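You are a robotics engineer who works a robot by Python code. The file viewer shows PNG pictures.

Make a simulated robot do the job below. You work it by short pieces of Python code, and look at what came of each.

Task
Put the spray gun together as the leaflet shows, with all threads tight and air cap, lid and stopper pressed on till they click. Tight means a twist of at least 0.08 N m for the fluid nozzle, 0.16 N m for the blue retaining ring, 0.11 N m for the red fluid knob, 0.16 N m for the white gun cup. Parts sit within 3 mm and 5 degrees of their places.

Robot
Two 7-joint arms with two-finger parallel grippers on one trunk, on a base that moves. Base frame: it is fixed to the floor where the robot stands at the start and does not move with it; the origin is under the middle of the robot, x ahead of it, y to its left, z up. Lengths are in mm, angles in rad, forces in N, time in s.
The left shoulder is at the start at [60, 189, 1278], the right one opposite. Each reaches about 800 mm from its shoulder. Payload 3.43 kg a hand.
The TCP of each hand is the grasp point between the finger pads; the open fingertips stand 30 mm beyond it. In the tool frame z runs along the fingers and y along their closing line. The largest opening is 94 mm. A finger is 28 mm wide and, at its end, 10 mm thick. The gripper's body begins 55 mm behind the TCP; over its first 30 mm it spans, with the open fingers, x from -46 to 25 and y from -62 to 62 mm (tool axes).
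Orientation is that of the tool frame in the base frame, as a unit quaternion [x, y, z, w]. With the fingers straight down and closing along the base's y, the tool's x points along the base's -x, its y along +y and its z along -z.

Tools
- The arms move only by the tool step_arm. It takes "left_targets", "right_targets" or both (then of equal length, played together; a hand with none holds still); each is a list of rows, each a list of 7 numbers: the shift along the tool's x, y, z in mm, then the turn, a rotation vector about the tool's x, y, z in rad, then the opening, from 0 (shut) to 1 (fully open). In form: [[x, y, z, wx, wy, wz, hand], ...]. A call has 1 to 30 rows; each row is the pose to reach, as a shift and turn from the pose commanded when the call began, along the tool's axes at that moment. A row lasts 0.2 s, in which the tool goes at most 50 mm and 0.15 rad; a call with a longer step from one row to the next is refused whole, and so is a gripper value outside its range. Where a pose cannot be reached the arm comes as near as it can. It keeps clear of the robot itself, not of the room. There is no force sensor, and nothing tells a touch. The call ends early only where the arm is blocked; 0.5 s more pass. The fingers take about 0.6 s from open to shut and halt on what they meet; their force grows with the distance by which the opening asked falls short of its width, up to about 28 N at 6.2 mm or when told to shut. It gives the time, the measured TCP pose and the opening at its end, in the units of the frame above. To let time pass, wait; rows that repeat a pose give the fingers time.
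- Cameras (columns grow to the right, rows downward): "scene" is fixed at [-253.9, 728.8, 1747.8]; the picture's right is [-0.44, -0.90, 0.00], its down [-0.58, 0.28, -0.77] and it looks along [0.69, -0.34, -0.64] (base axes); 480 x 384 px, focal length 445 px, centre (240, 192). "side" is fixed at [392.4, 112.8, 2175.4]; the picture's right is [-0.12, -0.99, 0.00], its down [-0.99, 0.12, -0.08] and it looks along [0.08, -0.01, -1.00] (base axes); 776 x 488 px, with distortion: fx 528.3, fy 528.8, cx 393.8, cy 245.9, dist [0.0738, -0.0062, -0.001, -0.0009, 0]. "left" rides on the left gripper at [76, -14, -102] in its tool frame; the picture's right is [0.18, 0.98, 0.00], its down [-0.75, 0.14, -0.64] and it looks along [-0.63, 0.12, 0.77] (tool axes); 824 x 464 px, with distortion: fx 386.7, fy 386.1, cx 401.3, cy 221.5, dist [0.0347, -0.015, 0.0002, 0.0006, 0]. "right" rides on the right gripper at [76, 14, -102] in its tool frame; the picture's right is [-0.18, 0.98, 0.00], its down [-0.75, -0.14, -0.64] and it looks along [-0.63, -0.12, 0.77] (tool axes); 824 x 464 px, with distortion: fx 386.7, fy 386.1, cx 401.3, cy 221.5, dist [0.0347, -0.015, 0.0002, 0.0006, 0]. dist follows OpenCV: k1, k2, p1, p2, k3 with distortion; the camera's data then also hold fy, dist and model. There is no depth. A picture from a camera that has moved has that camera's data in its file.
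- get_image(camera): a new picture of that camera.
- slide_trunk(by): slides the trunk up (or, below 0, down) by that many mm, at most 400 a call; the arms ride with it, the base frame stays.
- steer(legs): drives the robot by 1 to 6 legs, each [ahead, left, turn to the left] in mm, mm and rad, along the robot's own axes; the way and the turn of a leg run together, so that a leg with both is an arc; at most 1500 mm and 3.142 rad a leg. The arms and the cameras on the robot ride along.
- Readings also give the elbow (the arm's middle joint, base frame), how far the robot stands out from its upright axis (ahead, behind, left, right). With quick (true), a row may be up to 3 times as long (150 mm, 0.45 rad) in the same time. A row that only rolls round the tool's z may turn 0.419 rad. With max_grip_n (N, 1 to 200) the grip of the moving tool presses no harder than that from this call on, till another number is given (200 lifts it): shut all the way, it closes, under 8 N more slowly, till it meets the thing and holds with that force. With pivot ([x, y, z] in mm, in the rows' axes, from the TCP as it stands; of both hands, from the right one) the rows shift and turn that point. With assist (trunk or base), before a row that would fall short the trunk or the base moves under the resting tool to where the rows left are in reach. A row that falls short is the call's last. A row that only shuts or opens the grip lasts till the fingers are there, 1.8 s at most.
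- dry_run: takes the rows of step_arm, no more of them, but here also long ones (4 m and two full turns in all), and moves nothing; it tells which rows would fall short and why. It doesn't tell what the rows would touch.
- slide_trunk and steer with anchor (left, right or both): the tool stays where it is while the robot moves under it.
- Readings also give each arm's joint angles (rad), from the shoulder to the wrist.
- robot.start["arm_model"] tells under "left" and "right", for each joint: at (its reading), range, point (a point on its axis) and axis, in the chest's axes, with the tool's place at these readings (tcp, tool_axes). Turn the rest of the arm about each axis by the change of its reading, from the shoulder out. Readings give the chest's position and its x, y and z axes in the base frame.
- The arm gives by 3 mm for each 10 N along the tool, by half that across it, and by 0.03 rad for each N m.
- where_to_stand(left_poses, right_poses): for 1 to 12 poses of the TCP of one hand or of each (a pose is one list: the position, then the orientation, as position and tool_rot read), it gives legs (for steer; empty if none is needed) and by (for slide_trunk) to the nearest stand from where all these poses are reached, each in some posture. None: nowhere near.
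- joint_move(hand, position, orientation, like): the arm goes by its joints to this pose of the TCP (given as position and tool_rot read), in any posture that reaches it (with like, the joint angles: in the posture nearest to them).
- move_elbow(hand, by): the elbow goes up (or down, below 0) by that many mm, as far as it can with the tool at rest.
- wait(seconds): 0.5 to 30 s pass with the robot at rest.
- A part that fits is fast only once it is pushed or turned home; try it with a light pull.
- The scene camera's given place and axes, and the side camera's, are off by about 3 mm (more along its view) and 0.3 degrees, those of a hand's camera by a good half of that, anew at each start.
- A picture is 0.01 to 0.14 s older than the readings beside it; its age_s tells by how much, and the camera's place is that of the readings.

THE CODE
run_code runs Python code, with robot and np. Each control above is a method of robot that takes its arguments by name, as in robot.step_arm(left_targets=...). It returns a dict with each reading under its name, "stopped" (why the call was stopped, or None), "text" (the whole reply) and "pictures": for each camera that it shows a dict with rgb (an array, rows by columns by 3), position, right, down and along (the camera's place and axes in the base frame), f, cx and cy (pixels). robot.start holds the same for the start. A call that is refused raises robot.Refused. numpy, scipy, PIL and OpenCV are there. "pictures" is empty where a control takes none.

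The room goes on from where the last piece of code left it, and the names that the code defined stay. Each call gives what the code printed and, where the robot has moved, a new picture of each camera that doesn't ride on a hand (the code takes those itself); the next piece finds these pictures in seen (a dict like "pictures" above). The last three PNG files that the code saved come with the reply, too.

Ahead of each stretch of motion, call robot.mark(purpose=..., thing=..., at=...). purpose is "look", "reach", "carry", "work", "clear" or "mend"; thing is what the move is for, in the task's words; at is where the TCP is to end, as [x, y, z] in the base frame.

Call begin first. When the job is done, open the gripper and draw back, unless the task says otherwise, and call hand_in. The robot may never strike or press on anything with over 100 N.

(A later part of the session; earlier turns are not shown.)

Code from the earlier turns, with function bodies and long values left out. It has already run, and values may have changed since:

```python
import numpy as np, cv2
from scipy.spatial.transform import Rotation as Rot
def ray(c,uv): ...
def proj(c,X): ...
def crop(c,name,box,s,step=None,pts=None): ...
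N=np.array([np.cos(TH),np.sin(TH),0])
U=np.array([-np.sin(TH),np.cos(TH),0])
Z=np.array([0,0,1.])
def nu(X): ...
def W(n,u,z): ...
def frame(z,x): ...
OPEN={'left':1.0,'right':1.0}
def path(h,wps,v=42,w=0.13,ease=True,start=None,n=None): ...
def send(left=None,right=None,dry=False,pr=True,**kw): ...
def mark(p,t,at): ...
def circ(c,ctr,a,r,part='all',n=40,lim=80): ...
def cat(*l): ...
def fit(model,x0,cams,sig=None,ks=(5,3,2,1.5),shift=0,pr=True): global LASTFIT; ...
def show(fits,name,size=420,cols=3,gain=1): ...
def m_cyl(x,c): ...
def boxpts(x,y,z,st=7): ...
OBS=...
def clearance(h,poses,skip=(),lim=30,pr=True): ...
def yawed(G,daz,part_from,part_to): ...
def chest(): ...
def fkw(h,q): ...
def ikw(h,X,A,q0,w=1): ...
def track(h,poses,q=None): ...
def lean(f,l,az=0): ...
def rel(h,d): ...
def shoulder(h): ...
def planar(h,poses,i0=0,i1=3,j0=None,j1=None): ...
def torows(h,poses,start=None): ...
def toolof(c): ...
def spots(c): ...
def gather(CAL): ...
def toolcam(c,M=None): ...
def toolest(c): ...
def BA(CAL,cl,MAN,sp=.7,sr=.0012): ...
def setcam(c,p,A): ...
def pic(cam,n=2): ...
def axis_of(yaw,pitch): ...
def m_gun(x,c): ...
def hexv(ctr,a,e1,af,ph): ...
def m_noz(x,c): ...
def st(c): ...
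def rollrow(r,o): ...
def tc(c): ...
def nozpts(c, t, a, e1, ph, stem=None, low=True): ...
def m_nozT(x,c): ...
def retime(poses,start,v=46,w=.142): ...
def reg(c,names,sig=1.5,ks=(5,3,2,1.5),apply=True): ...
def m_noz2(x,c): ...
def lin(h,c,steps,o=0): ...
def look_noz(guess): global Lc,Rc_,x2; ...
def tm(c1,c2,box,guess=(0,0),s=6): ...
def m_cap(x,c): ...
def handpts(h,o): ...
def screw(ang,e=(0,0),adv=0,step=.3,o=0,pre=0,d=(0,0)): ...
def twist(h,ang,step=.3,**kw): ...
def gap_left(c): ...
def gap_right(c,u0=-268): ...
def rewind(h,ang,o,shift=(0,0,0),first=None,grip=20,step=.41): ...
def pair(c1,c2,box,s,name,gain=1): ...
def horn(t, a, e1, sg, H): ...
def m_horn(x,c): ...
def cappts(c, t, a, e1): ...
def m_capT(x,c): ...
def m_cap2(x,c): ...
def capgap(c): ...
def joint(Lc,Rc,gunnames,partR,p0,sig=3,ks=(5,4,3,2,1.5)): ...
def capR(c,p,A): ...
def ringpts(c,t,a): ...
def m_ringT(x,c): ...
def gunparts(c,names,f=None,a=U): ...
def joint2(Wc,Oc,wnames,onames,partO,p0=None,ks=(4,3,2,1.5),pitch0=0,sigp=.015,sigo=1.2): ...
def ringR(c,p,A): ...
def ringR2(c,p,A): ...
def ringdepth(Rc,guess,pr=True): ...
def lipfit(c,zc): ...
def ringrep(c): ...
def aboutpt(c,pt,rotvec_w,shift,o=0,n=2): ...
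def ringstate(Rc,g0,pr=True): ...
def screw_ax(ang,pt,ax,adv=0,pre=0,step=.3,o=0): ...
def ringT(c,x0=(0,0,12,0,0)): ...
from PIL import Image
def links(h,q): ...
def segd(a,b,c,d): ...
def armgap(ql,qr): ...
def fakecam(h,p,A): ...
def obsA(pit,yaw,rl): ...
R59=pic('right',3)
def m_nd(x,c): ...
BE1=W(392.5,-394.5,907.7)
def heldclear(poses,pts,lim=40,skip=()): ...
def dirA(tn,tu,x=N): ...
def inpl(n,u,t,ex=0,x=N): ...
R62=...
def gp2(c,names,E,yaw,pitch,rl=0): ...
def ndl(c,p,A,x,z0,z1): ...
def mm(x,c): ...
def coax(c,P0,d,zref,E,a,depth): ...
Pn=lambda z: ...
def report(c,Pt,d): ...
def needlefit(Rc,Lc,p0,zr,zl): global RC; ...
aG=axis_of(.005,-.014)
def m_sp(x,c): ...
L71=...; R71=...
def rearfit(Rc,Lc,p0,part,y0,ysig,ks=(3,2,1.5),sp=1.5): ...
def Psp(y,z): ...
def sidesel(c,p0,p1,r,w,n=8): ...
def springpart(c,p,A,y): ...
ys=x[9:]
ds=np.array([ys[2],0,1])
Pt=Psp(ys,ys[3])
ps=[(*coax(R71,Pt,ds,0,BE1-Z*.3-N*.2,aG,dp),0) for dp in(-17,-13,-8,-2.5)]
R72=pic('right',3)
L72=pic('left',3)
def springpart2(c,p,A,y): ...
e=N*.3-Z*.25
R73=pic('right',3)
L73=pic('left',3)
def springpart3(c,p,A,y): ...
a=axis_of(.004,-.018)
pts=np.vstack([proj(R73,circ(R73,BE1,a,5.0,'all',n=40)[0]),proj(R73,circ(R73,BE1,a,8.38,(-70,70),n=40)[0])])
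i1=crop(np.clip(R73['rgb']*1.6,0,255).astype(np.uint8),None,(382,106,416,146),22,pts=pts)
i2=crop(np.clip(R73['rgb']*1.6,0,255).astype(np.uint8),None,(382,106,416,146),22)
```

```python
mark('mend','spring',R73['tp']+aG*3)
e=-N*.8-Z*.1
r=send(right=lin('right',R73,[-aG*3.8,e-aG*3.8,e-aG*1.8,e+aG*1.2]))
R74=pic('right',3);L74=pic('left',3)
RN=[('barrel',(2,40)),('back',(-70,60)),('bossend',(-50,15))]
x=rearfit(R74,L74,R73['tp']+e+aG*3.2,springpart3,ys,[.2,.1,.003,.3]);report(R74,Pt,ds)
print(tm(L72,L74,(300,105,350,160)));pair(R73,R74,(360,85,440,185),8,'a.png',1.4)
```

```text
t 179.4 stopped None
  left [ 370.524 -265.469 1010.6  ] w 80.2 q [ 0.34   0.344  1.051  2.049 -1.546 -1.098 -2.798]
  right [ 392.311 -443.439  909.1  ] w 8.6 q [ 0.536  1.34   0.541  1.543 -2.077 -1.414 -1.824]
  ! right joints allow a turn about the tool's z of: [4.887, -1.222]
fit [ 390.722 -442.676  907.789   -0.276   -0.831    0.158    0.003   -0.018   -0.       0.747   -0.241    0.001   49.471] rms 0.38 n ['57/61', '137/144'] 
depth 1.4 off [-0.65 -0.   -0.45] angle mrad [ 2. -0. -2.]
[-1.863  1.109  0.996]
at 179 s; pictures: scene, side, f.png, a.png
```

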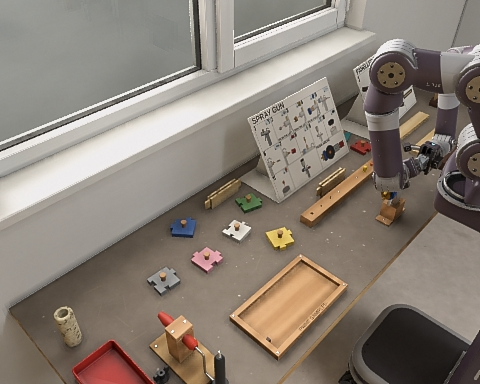

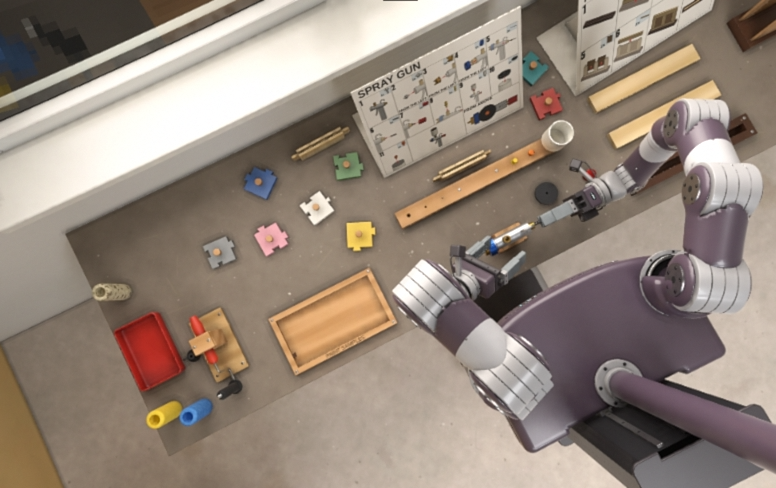

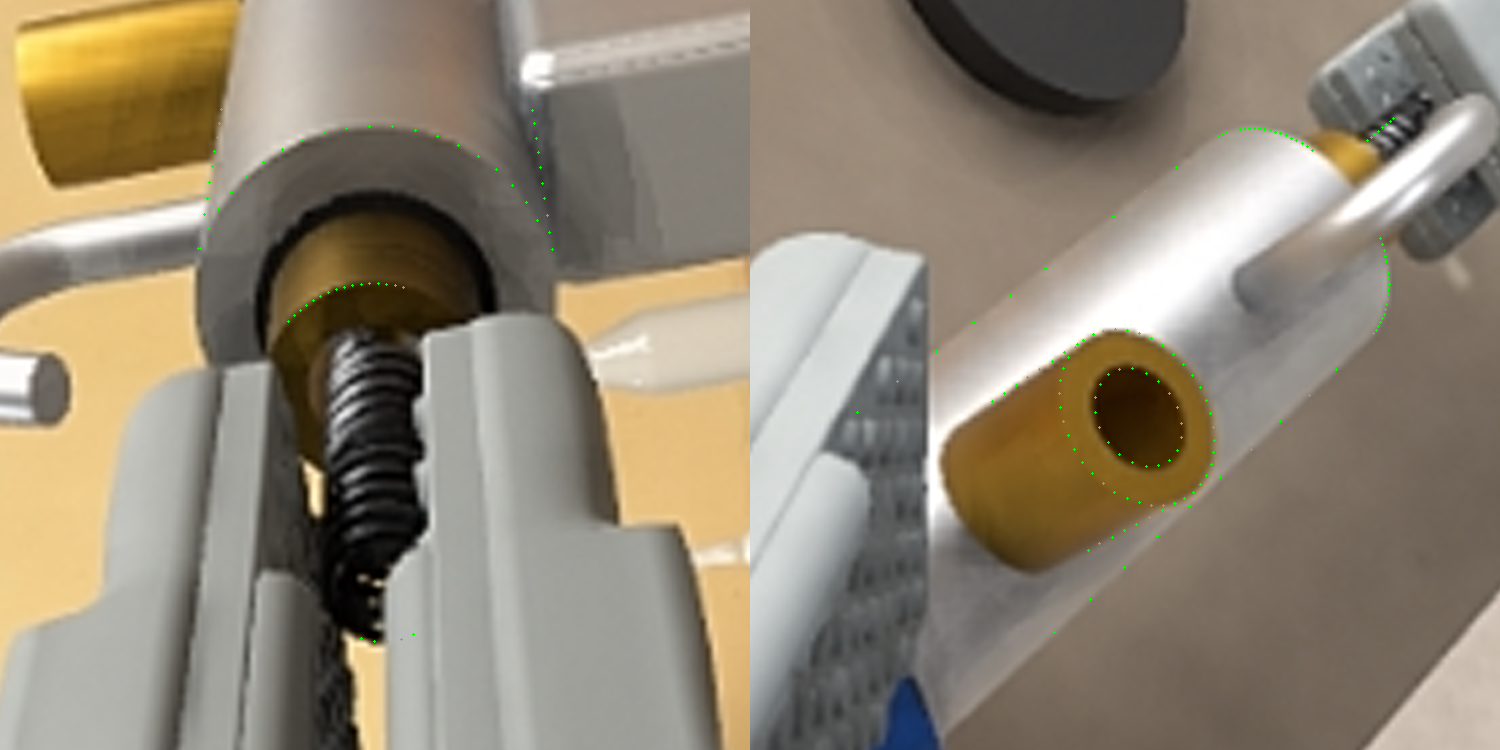

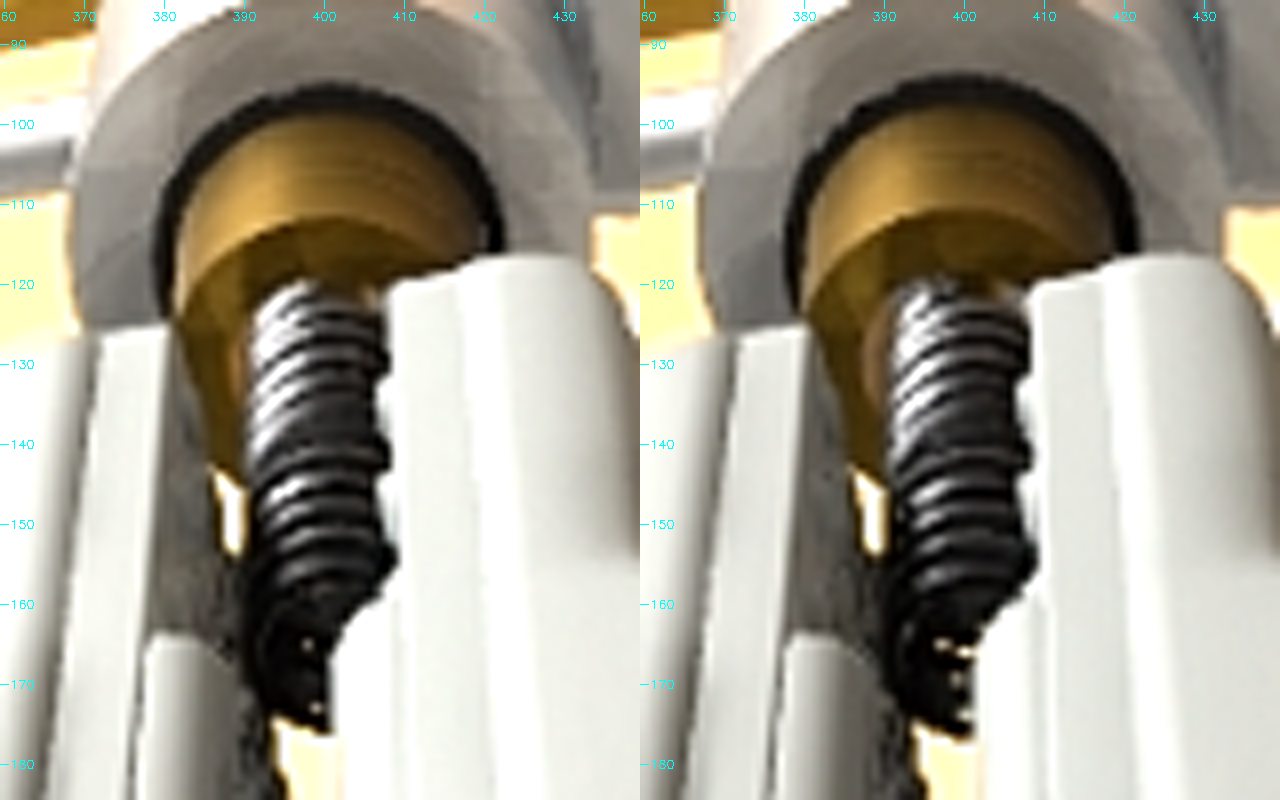

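```python
e=N*.1
r=send(right=lin('right',R74,[e-aG*2.5,e-aG*2.5+Z*.5,e-aG*2.4+Z*.9,e-aG*2.2+Z*1.25,e-aG*.8+Z*1.0,e+aG*.6+Z*.9]))
R75=pic('right',3);L75=pic('left',3)
print(tm(L72,L75,(300,105,350,160)));pair(R74,R75,(360,85,440,185),8,'a.png',1.4)
x=rearfit(R75,L75,R74['tp']+e+aG*3.2+Z*.9,springpart3,ys,[.2,.1,.003,.3]);report(R75,Pt,ds)
```

```text
t 181.0 stopped None
  left [ 368.73  -263.105 1010.5  ] w 80.2 q [ 0.342  0.344  1.051  2.049 -1.546 -1.098 -2.798]
  right [ 391.722 -438.96   910.   ] w 8.5 q [ 0.525  1.335  0.546  1.55  -2.065 -1.414 -1.831]
  ! right joints allow a turn about the tool's z of: [4.887, -1.222]
[ 0.045 -0.048  0.999]
fit [ 391.443 -440.457  908.912   -0.089    0.033   -0.185    0.005   -0.014   -0.002    0.828   -0.244    0.001   49.369] rms 0.45 n ['58/61', '137/144'] 
depth 3.6 off [0.05 0.01 0.69] angle mrad [ 2. -0. -2.]
at 181 s; pictures: scene, side, a.png, f.png
```

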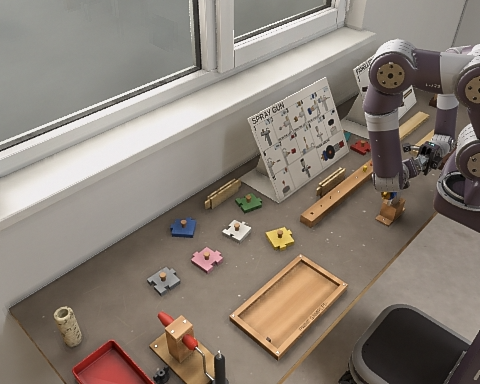

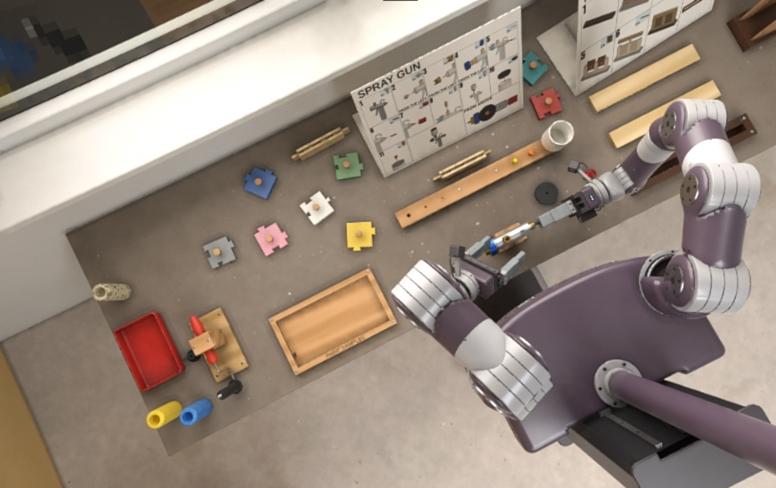

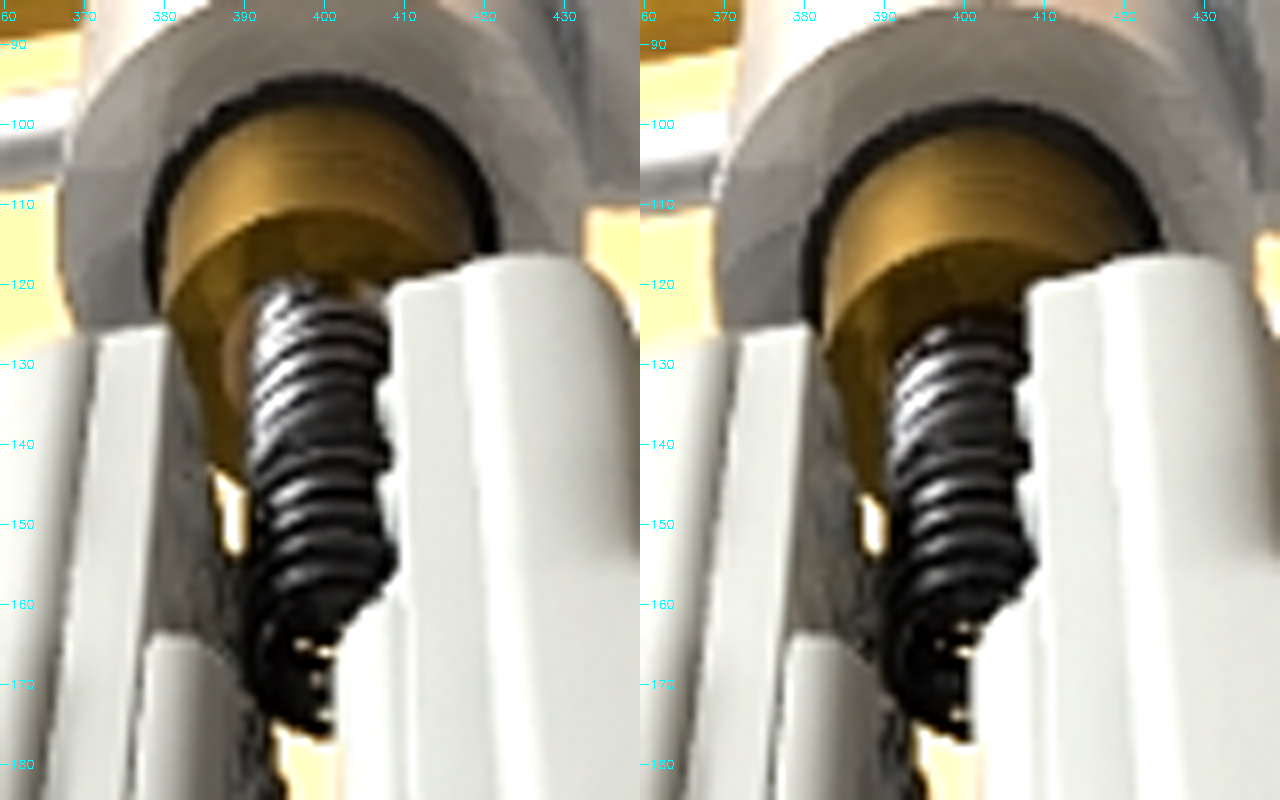

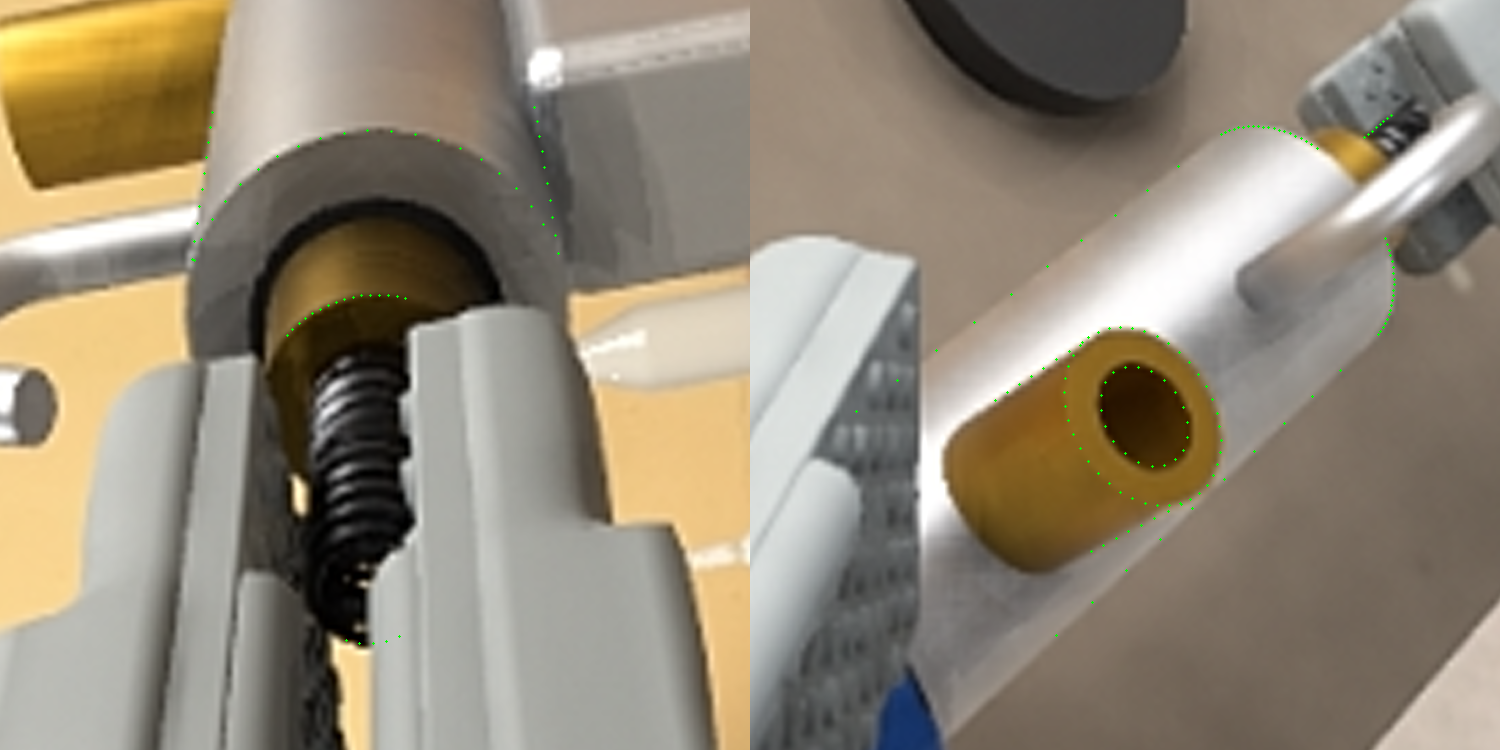

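```python
mark('carry','spring',R75['tp']+aG*14.5)
e=-Z*.25
r=send(right=lin('right',R75,[e+aG*d for d in(3,8,12,14.3)]))
R76=pic('right',3);L76=pic('left',3)
print(tm(L75,L76,(300,105,350,160)));pair(R75,R76,(360,85,440,185),8,'a.png',1.4)
RN=[('barrel',(6,45)),('back',(-45,35))]
x=rearfit(R76,L76,R75['tp']+e+aG*14,lambda *a:[],[],[]);report(R76,Pt,ds)
```

```text
t 182.1 stopped None
  left [ 369.56  -264.902 1010.6  ] w 80.2 q [ 0.342  0.344  1.051  2.049 -1.546 -1.098 -2.798]
  right [ 391.321 -427.305  907.3  ] w 8.5 q [ 0.478  1.333  0.56   1.557 -2.016 -1.417 -1.855]
  ! right joints allow a turn about the tool's z of: [4.887, -1.222]
[-1.248  0.825  0.995]
fit [ 391.008 -426.762  908.1     -0.083   -0.579   -0.054    0.004   -0.016    0.001] rms 0.43 n ['40/40', '128/136'] 
depth 17.3 off [-0.44  0.    0.1 ] angle mrad [ 2. -0. -2.]
at 182 s; pictures: scene, side, a.png, f.png
```

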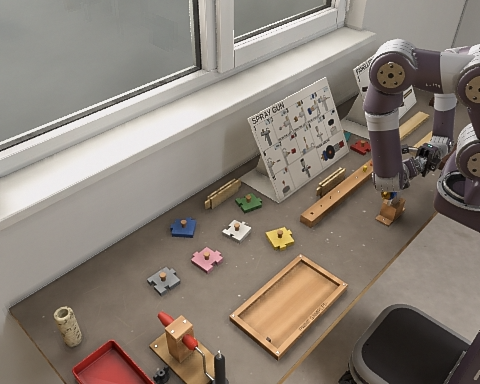

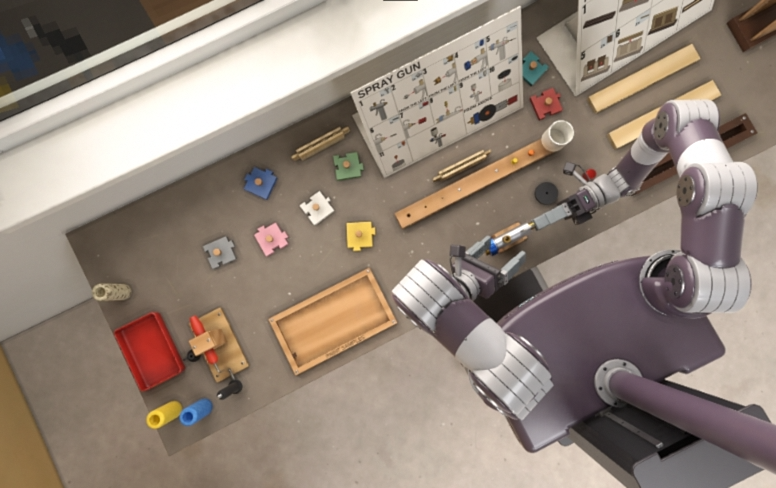

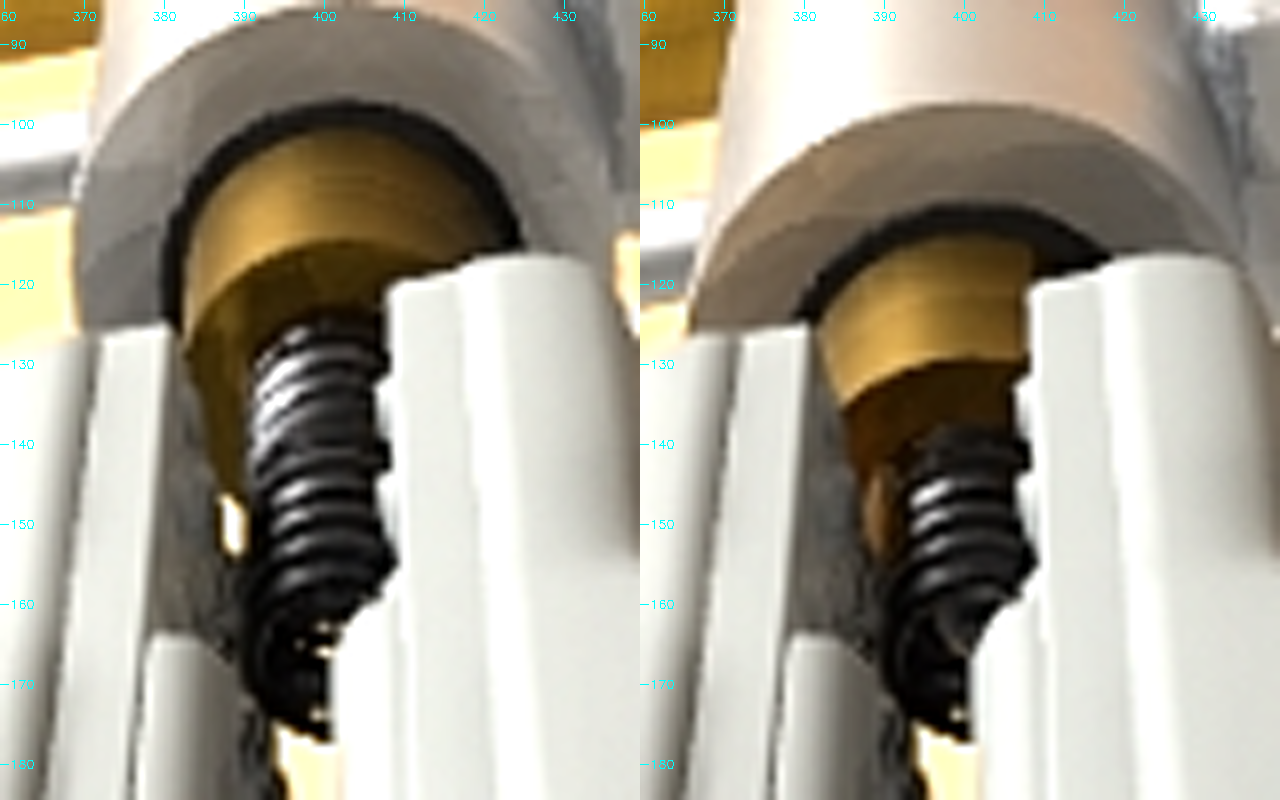

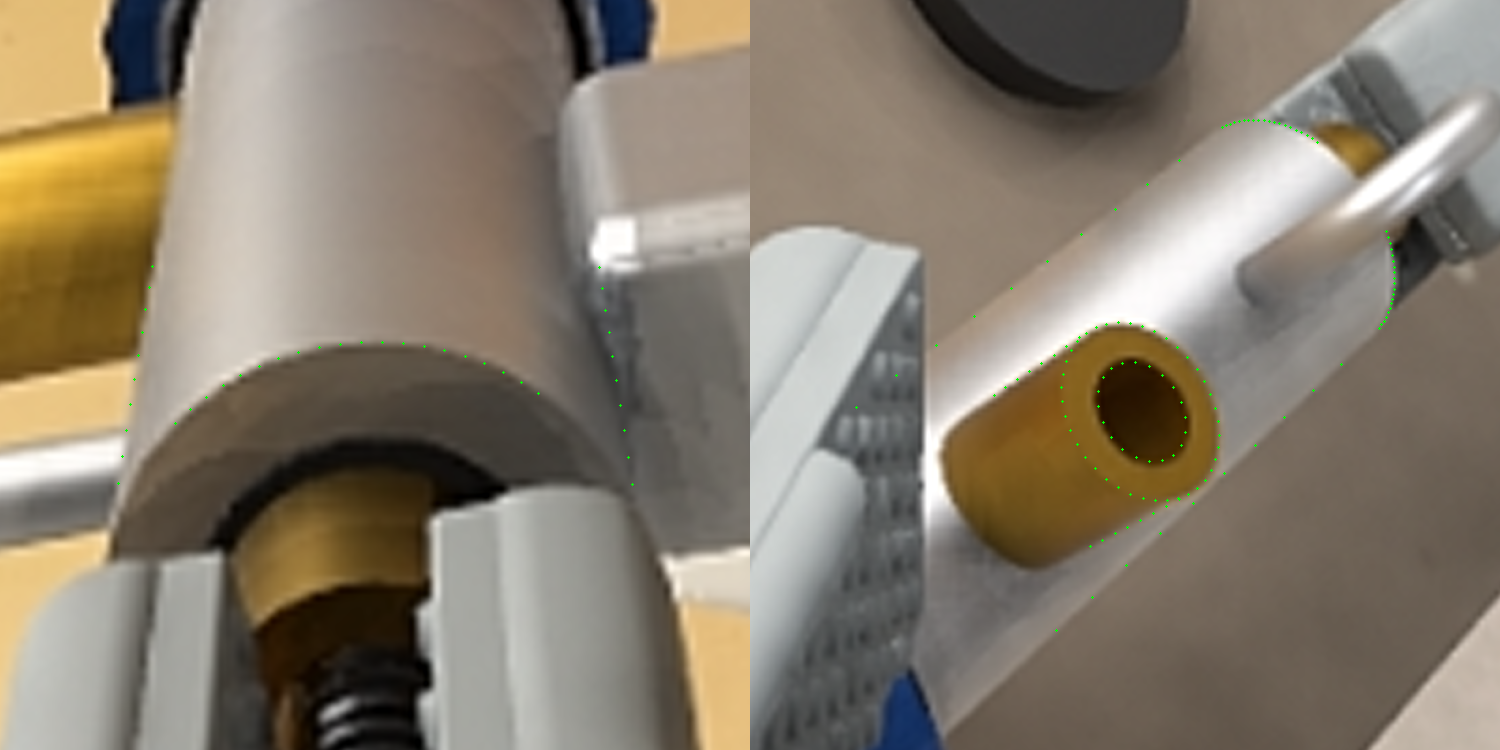

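```python
Image.fromarray(np.hstack([crop(R62['rgb'],None,(330,30,380,80),10),crop(R71['rgb'],None,(320,70,370,120),10),crop(R59['rgb'],None,(490,240,540,290),10)])).save('a.png')
x=fit(m_cyl,[439,-619,769.9,30,12.4],[L76,L71],sig=[5,5,.3,.5,.2],ks=(5,3,2,1.5));show(LASTFIT,'f.png',400)
for ph in(.8,1.2):
  for z in(820,860):
    Ak=frame(-Z,N*np.cos(ph)-U*np.sin(ph));print(ph,z,track('right',[(W(439,-619,z),Ak,.4)],q=np.array([.36,.7,.7,2,0,-.2,-2.5])).round(2))
```

```text
fit [ 441.915 -620.709  769.916   29.801   12.557] rms 0.3 n ['48/76', '48/76'] 
0.8 820 [[ 0.36  0.9   0.62  1.74  0.   -0.12 -2.7   0.  ]]
0.8 860 [[ 0.36  0.77  0.61  1.85  0.   -0.08 -2.7   0.  ]]
1.2 820 [[ 0.36  0.9   0.62  1.74  0.   -0.12 -2.3   0.  ]]
1.2 860 [[ 0.36  0.77  0.61  1.84  0.   -0.08 -2.3   0.  ]]
at 182 s; pictures: a.png, f.png
```

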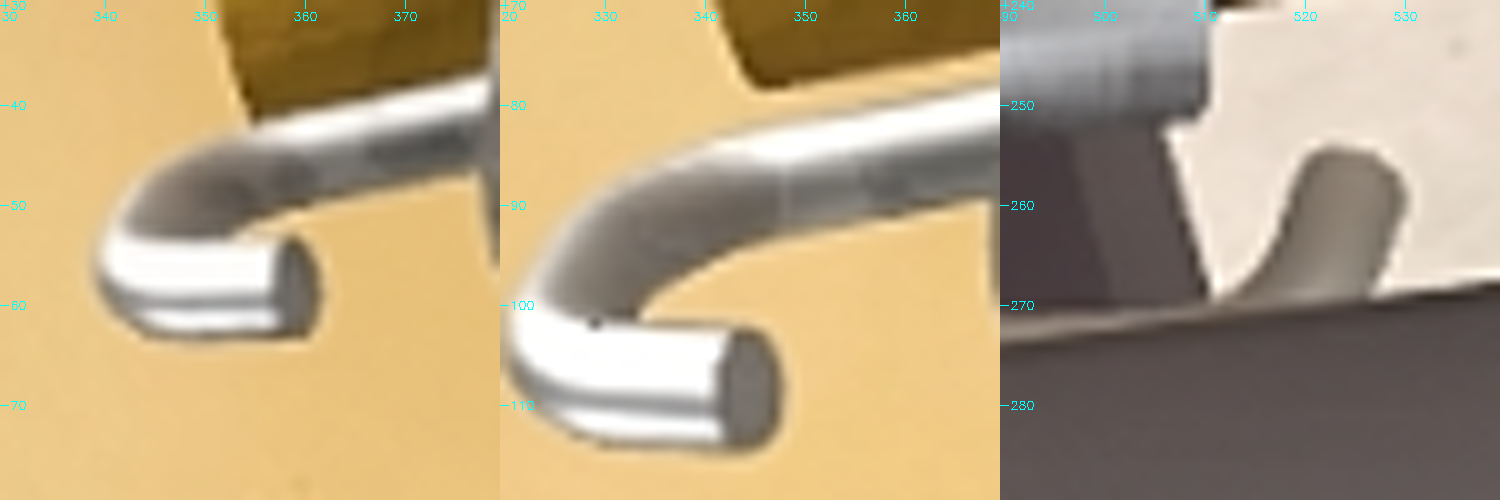

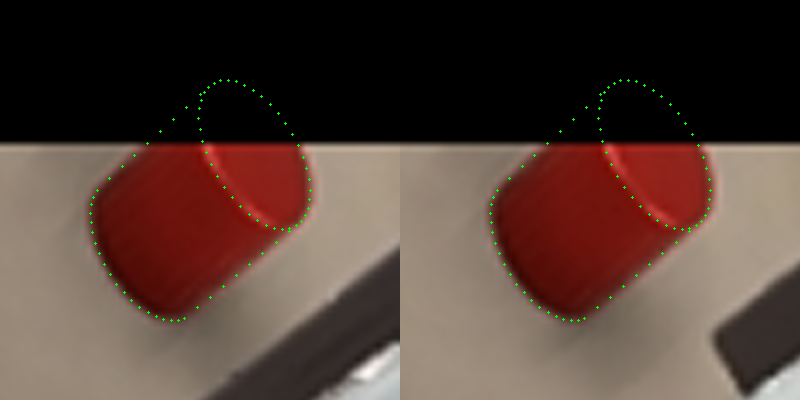

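```python
def onplane(c,uv,n,d): 
    p,v=ray(c,uv);return p+v*(d-p@n)/(v@n)
for c,uv in((R62,(359.2,58.3)),(R71,(344.5,108.3)),(R59,(524.5,257.5))): print(nu(onplane(c,uv,N,392.5)-BE1))
OBS['tail']=('b',(387,398),(-409,-394),913);OBS['knob']=('c',441,-620,13,801)
p0,A0=st(R76);ph=1.0;AK=frame(-Z,N*np.cos(ph)-U*np.sin(ph));PK=W(440.5,-620,850)
def xd(ph): return N*np.cos(ph)-U*np.sin(ph)
Amid=Rot.from_rotvec(.5*Rot.from_matrix(AK@A0.T).as_rotvec()).as_matrix()@A0
wps=[(p0-aG*24,A0,.19,16),(p0-aG*42,A0,.25),(W(418,-545,895),Amid,.4),(W(438,-615,862),inpl(440,-620,.14,x=xd(ph)),.47),(PK,AK,.47)]
OPEN['right']=.19
ps=path('right',wps,start=(p0,A0));m=len(ps)
ps=retime(planar('right',ps,m-6,m-3),(p0,A0));ps=[(p0,A0,.19)]+ps
tr=track('right',ps);print(len(ps));print(tr.round(2))
cl=clearance('right',ps,lim=40)
rows=torows('right',ps,start=(p0,A0));r=send(right=rows,dry=True)
```

```text
[ 0.     9.455 26.798]
[-0.     9.416 26.849]
[-0.     7.826 26.983]
21
[[ 0.48  1.34  0.56  1.55 -2.02 -1.42 -1.85  0.  ]
 [ 0.51  1.34  0.55  1.55 -2.05 -1.42 -1.84  0.  ]
 [ 0.57  1.34  0.53  1.53 -2.11 -1.41 -1.8   0.  ]
 [ 0.63  1.31  0.53  1.55 -2.14 -1.37 -1.76  0.  ]
 [ 0.67  1.25  0.53  1.6  -2.12 -1.28 -1.71  0.  ]
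 [ 0.7   1.19  0.54  1.65 -2.08 -1.19 -1.68  0.  ]
 [ 0.72  1.12  0.55  1.71 -2.03 -1.1  -1.65  0.  ]
 [ 0.72  1.06  0.56  1.76 -1.97 -1.   -1.63  0.  ]
 [ 0.72  0.99  0.57  1.81 -1.91 -0.91 -1.6   0.  ]
 [ 0.71  0.93  0.58  1.85 -1.83 -0.83 -1.59  0.  ]
 [ 0.69  0.88  0.59  1.88 -1.74 -0.74 -1.58  0.  ]
 [ 0.66  0.82  0.62  1.9  -1.62 -0.65 -1.6   0.  ]
 [ 0.63  0.76  0.67  1.9  -1.47 -0.58 -1.65  0.  ]
 [ 0.58  0.69  0.75  1.89 -1.28 -0.49 -1.71  0.  ]
 [ 0.5   0.58  0.87  1.84 -1.05 -0.4  -1.81  0.  ]
 [ 0.42  0.46  1.02  1.76 -0.8  -0.3  -1.92  0.  ]
 [ 0.34  0.31  1.25  1.58 -0.54 -0.16 -2.05  0.  ]
 [ 0.31  0.33  1.25  1.55 -0.   -0.13 -2.5   0.  ]
 [ 0.34  0.37  1.23  1.52  0.   -0.1  -2.49  0.  ]
 [ 0.35  0.42  1.22  1.44 -0.02  0.01 -2.47  0.  ]
 [ 0.36  0.47  1.18  1.4  -0.    0.09 -2.5   0.  ]]
right 21 clear {('gun', 'fingers'): (-1.5, 0), ('hook', 'fingers'): (-1.5, 0), ('tail', 'fingers'): (-4.0, 0), ('knob', 'fingers'): (20.9, 20), ('cup', 'body'): (37.7, 20)}
21 rows: every row is in reach
at 182 s; pictures: scene, side
```

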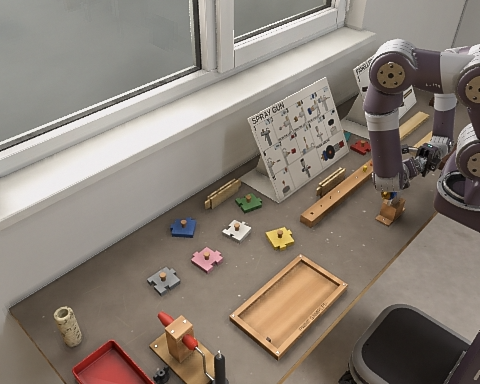

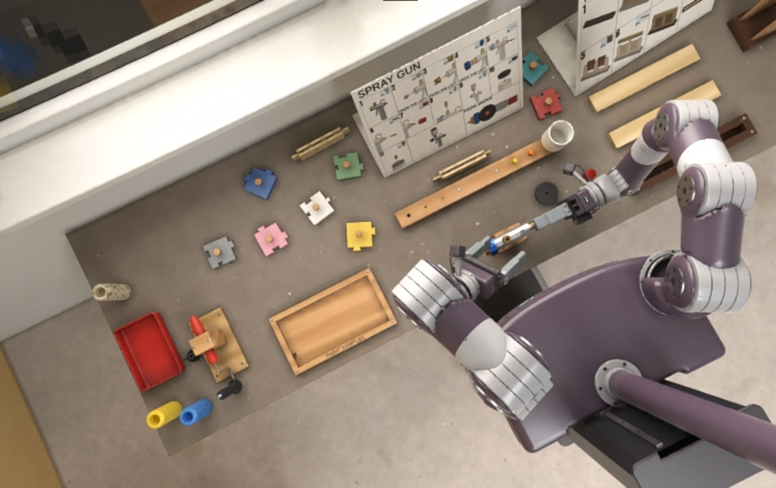

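```python
OBS['hook']=('b',(389,396),(-389,-353),950)
ph=.85;AK=frame(-Z,xd(ph));A3=inpl(440,-620,.24,x=xd(ph))
Amid=Rot.from_rotvec(.5*Rot.from_matrix(A3@A0.T).as_rotvec()).as_matrix()@A0
wps=[(p0-aG*24,A0,.19,16),(p0-aG*42,A0,.25),(W(415,-540,897),Amid,.4),(W(434,-611,870),A3,.47),(PK,AK,.47)]
OPEN['right']=.19
ps=path('right',wps,start=(p0,A0),w=.138);m=len(ps)
ps=retime(planar('right',ps,m-7,m-3),(p0,A0),w=.147);ps=[(p0,A0,.19)]+ps
tr=track('right',ps);print(len(ps));print(tr.round(2)[-9:])
cl=clearance('right',ps[3:],lim=40)
rows=torows('right',ps,start=(p0,A0));r=send(right=rows,dry=True)
if 'every row' in r['text']:
    mark('clear','spring',p0-aG*42);r=send(right=rows[:4],pr=False);R77=pic('right',3)
    mark('reach','red fluid knob',W(440.5,-620,813));r=send(right=torows('right',ps[4:],start=ps[3][:2]))
    R78=pic('right',3);L78=pic('left',3)
    x=fit(m_cyl,[441,-620,769.9,30,12.45],[R78],sig=[5,5,.3,.5,.2],ks=(5,3,2,1.5));show(LASTFIT,'f.png',500);print(nu(R78['tp']))
    Image.fromarray(np.hstack([crop(R77['rgb'],None,(360,70,440,170),8),crop(L78['rgb'],None,(335,40,415,140),8)])).save('a.png');Image.fromarray(R78['rgb']).save('b.png')
```

```text
20
[[ 0.65  0.71  0.77  1.92 -1.29 -0.64 -1.98  0.  ]
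 [ 0.58  0.61  0.86  1.91 -1.04 -0.58 -2.08  0.  ]
 [ 0.48  0.51  0.96  1.88 -0.76 -0.51 -2.21  0.  ]
 [ 0.39  0.45  1.03  1.84 -0.44 -0.44 -2.36  0.  ]
 [ 0.33  0.44  1.05  1.81 -0.15 -0.4  -2.53  0.  ]
 [ 0.32  0.46  1.04  1.78  0.   -0.39 -2.62  0.  ]
 [ 0.34  0.51  1.01  1.73  0.   -0.29 -2.63  0.  ]
 [ 0.35  0.59  0.94  1.66  0.   -0.11 -2.64  0.  ]
 [ 0.36  0.64  0.89  1.62  0.01 -0.01 -2.66  0.  ]]
right 17 clear {('tail', 'fingers'): (32.1, 0), ('knob', 'fingers'): (21.0, 16), ('cup', 'body'): (35.2, 16)}
20 rows: every row is in reach
t 187.7 stopped None
  left [ 370.201 -262.58  1010.5  ] w 80.2 q [ 0.342  0.342  1.051  2.049 -1.546 -1.098 -2.8  ]
  right [ 442.178 -617.781  850.3  ] w 44.6 q [ 0.354  0.667  0.836  1.662  0.131 -0.024 -2.777]
  ! right joints allow a turn about the tool's z of: [6.283, -3.142]
fit [ 443.27  -621.869  769.947   30.324   12.652] rms 0.48 n ['74/76'] 
[ 442.188 -618.011  850.313]
at 188 s; pictures: scene, side, f.png, a.png, b.png
```

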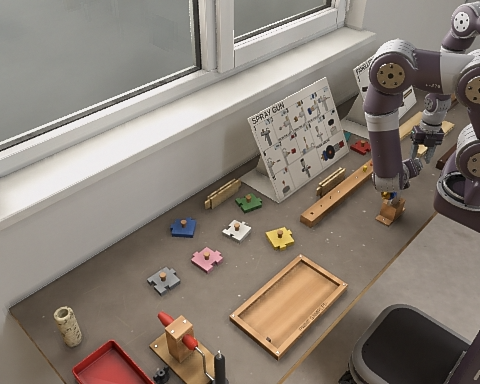

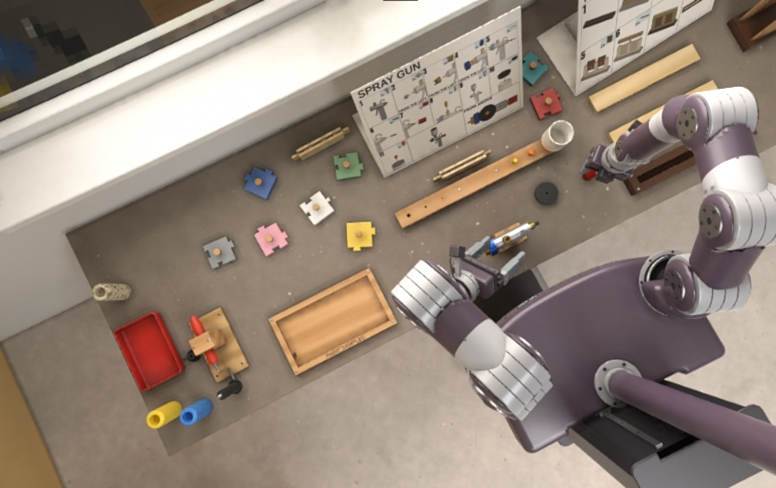

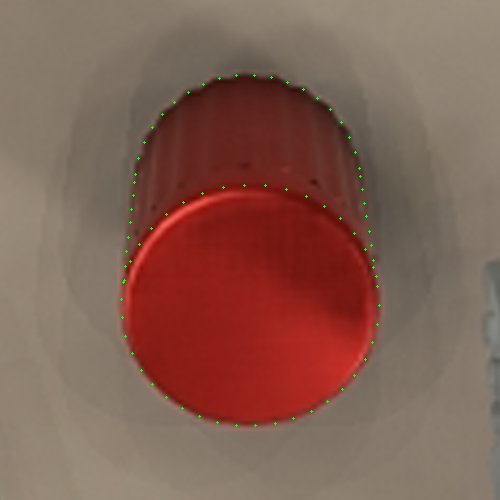

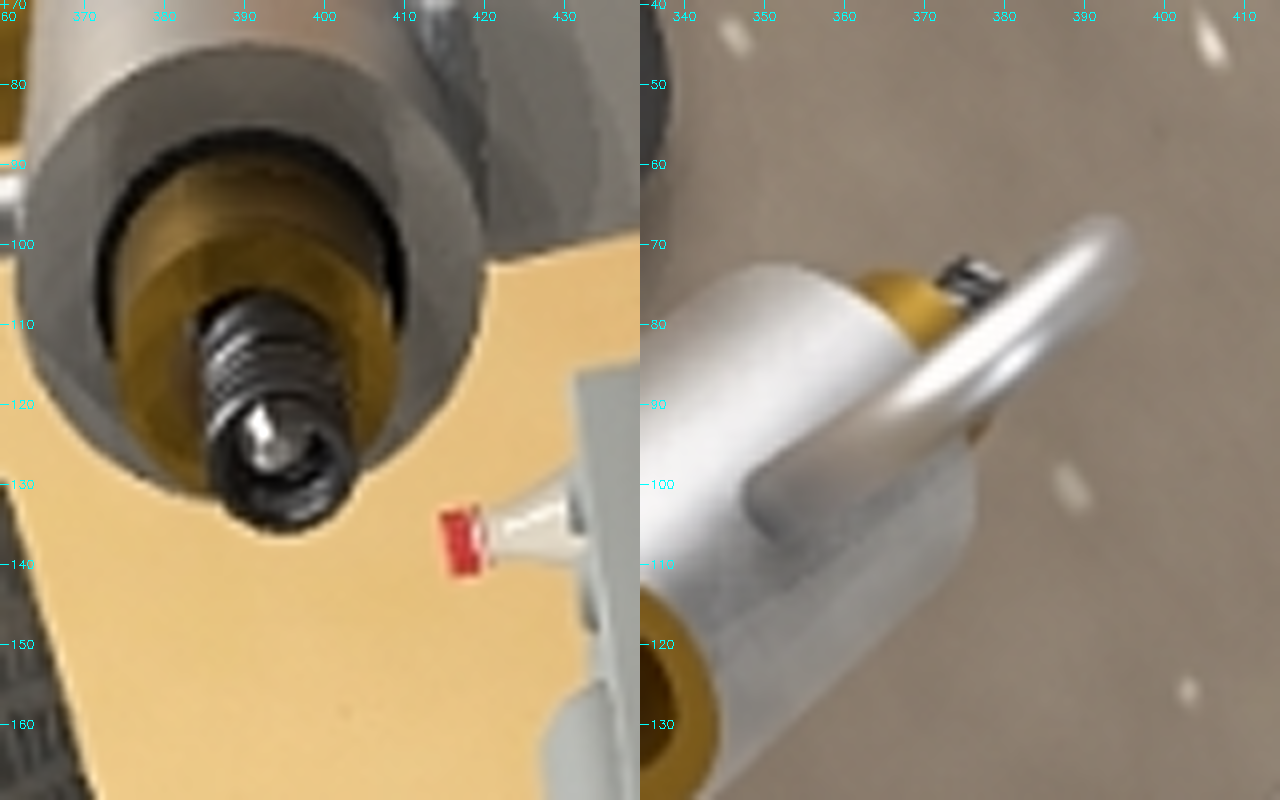

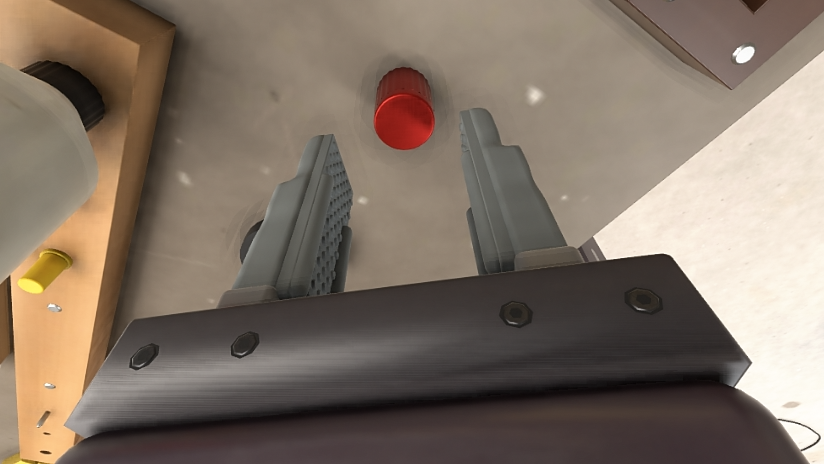

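```python
PG=W(443.3,-621.9,814)
ps=[(PG+Z*16,AK,.44),(PG,AK,.4)]
rows=torows('right',ps,start=st(R78));rows.append(rollrow(rows[-1],0))
r=send(right=rows,max_grip_n=20)
R79=pic('right',3);print(nu(R79['tp']),[nu(a).round(3) for a in R79['tA'].T])
def knobT(c,y0=(0,0,44,12.55),sig=(2,.5,1.5,.15)):
    def m(y,c):
        p,A=st(c);f=p+A@[y[0],y[1],y[2]];b=f-A[:,2]*30
        return cat(circ(c,f,A[:,2],y[3],(-55,55)),circ(c,b,A[:,2],y[3],(-55,55)),circ(c,b,A[:,2],y[3],(130,200)))
    y=fit(m,y0,[c],sig=sig,ks=(5,3,2,1.5));show(LASTFIT,'f.png',700);return y
yk=knobT(R79,(0,0,R79['tp'][2]-769.9,12.55),(2,.5,.5,.15))
```

```text
t 189.9 stopped None
  left [ 370.636 -262.847 1010.4  ] w 80.2 q [ 0.342  0.337  1.082  2.019 -1.548 -1.098 -2.794]
  right [ 442.116 -622.873  813.9  ] w 25.1 q [ 0.372  0.853  0.764  1.602 -0.052 -0.079 -2.611]
  ! right joints allow a turn about the tool's z of: [6.283, -3.142]
[ 443.386 -622.889  814.838] [array([ 0.662, -0.75 , -0.004]), array([-0.75 , -0.662, -0.001]), array([-0.002,  0.004, -1.   ])]
fit [-0.761  0.08  44.216 12.716] rms 0.52 n ['54/60']
at 190 s; pictures: scene, side, f.png
```

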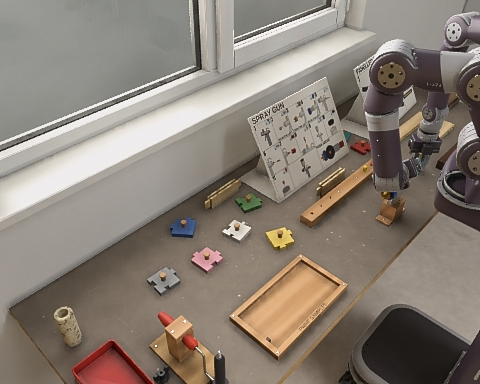

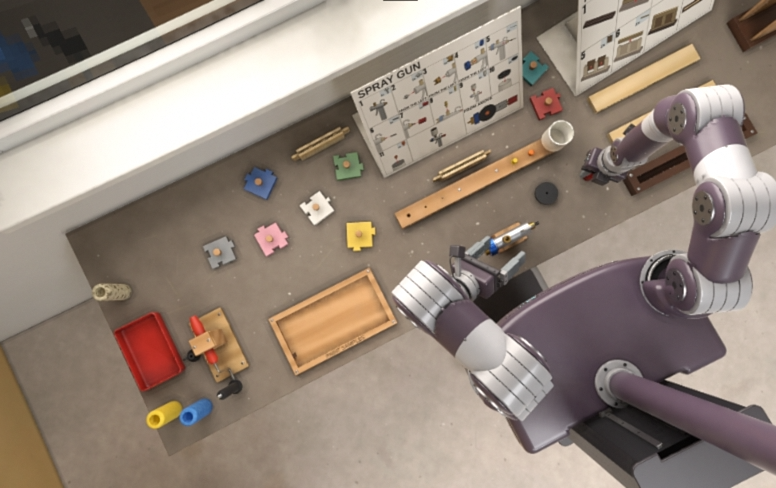

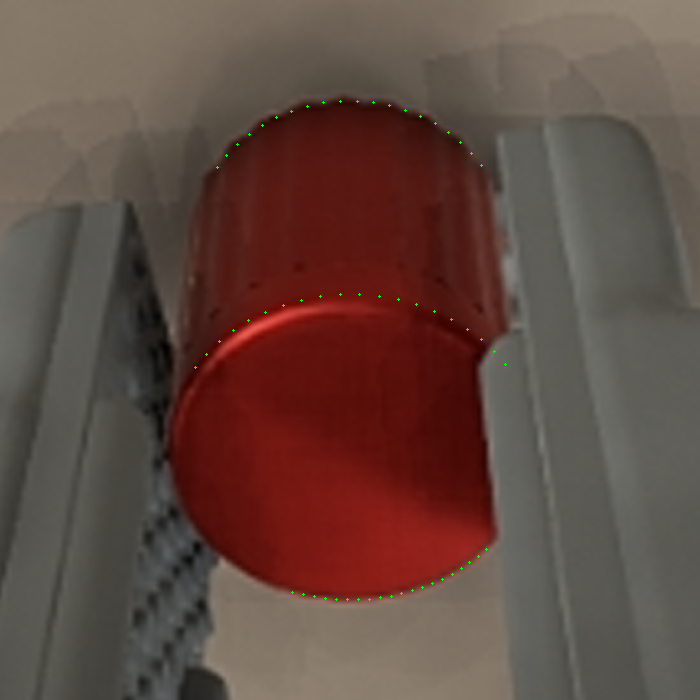

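```python
OBS.pop('knob',None)
p0,A0=st(R79);AW=frame(aG,N);PP=BE1-aG*65.5+N*.7;A3=inpl(440,-620,.22,x=xd(ph))
Amid=Rot.from_rotvec(.5*Rot.from_matrix(A3@AW.T).as_rotvec()).as_matrix()@AW
A9=Rot.from_rotvec(.08*Rot.from_matrix(A3@AW.T).as_rotvec()).as_matrix()@AW
wps=[(p0+Z*14,A0,0,25),(W(436,-612,868),A3,0),(W(415,-545,897),Amid,0),(PP-aG*16,A9,0),(PP,AW,0)]
ps=path('right',wps,start=(p0,A0),w=.138);m=len(ps)
ps=retime(planar('right',ps,0,2,3,7),(p0,A0),w=.147)
tr=track('right',ps);print(len(ps));print(tr.round(2)[:9])
cl=clearance('right',ps[1:],lim=40);heldclear(ps[1:],np.array([[12.7*np.cos(t),12.7*np.sin(t),44.5] for t in np.arange(0,6.3,.5)]),40)
rows=torows('right',ps,start=(p0,A0));r=send(right=rows,dry=True)
if 'every row' in r['text']:
    mark('carry','red fluid knob',BE1-aG*38);r=send(right=rows)
    R80=pic('right',3);L80=pic('left',3)
    Image.fromarray(np.hstack([crop(R80['rgb'],None,(345,55,455,230),6),crop(L80['rgb'],None,(335,10,435,135),8)[:,:]]) if 0 else crop(R80['rgb'],None,(345,55,455,230),6)).save('a.png');crop(L80['rgb'],'b.png',(335,10,435,135),8)
```

```text
18
[[ 0.37  0.81  0.77  1.63 -0.02 -0.09 -2.64  0.  ]
 [ 0.36  0.7   0.82  1.74 -0.   -0.24 -2.64  0.  ]
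 [ 0.34  0.62  0.87  1.82 -0.   -0.36 -2.63  0.  ]
 [ 0.31  0.58  0.89  1.87 -0.   -0.41 -2.63  0.  ]
 [ 0.33  0.57  0.89  1.9  -0.15 -0.44 -2.55  0.  ]
 [ 0.4   0.6   0.83  1.95 -0.43 -0.49 -2.4   0.  ]
 [ 0.49  0.66  0.76  1.99 -0.72 -0.54 -2.27  0.  ]
 [ 0.58  0.74  0.67  2.01 -1.   -0.59 -2.15  0.  ]
 [ 0.65  0.83  0.59  2.01 -1.26 -0.64 -2.03  0.  ]]
right 17 clear {('tail', 'fingers'): (20.9, 16), ('gun', 'fingers'): (31.8, 16), ('cup', 'cam'): (38.8, 16)}
held {'table': (32.9, 0), 'tail': (6.6, 16), 'gun': (17.3, 16), 'hook': (26.3, 16)}
18 rows: every row is in reach
t 194.5 stopped None
  left [ 370.602 -262.941 1010.4  ] w 80.2 q [ 0.342  0.337  1.082  2.019 -1.548 -1.098 -2.794]
  right [ 394.994 -456.999  907.3  ] w 25.1 q [ 0.581  1.4    0.443  1.566 -2.121 -1.408 -1.799]
  ! right joints allow a turn about the tool's z of: [4.712, -1.222]
at 195 s; pictures: scene, side, a.png, b.png
```

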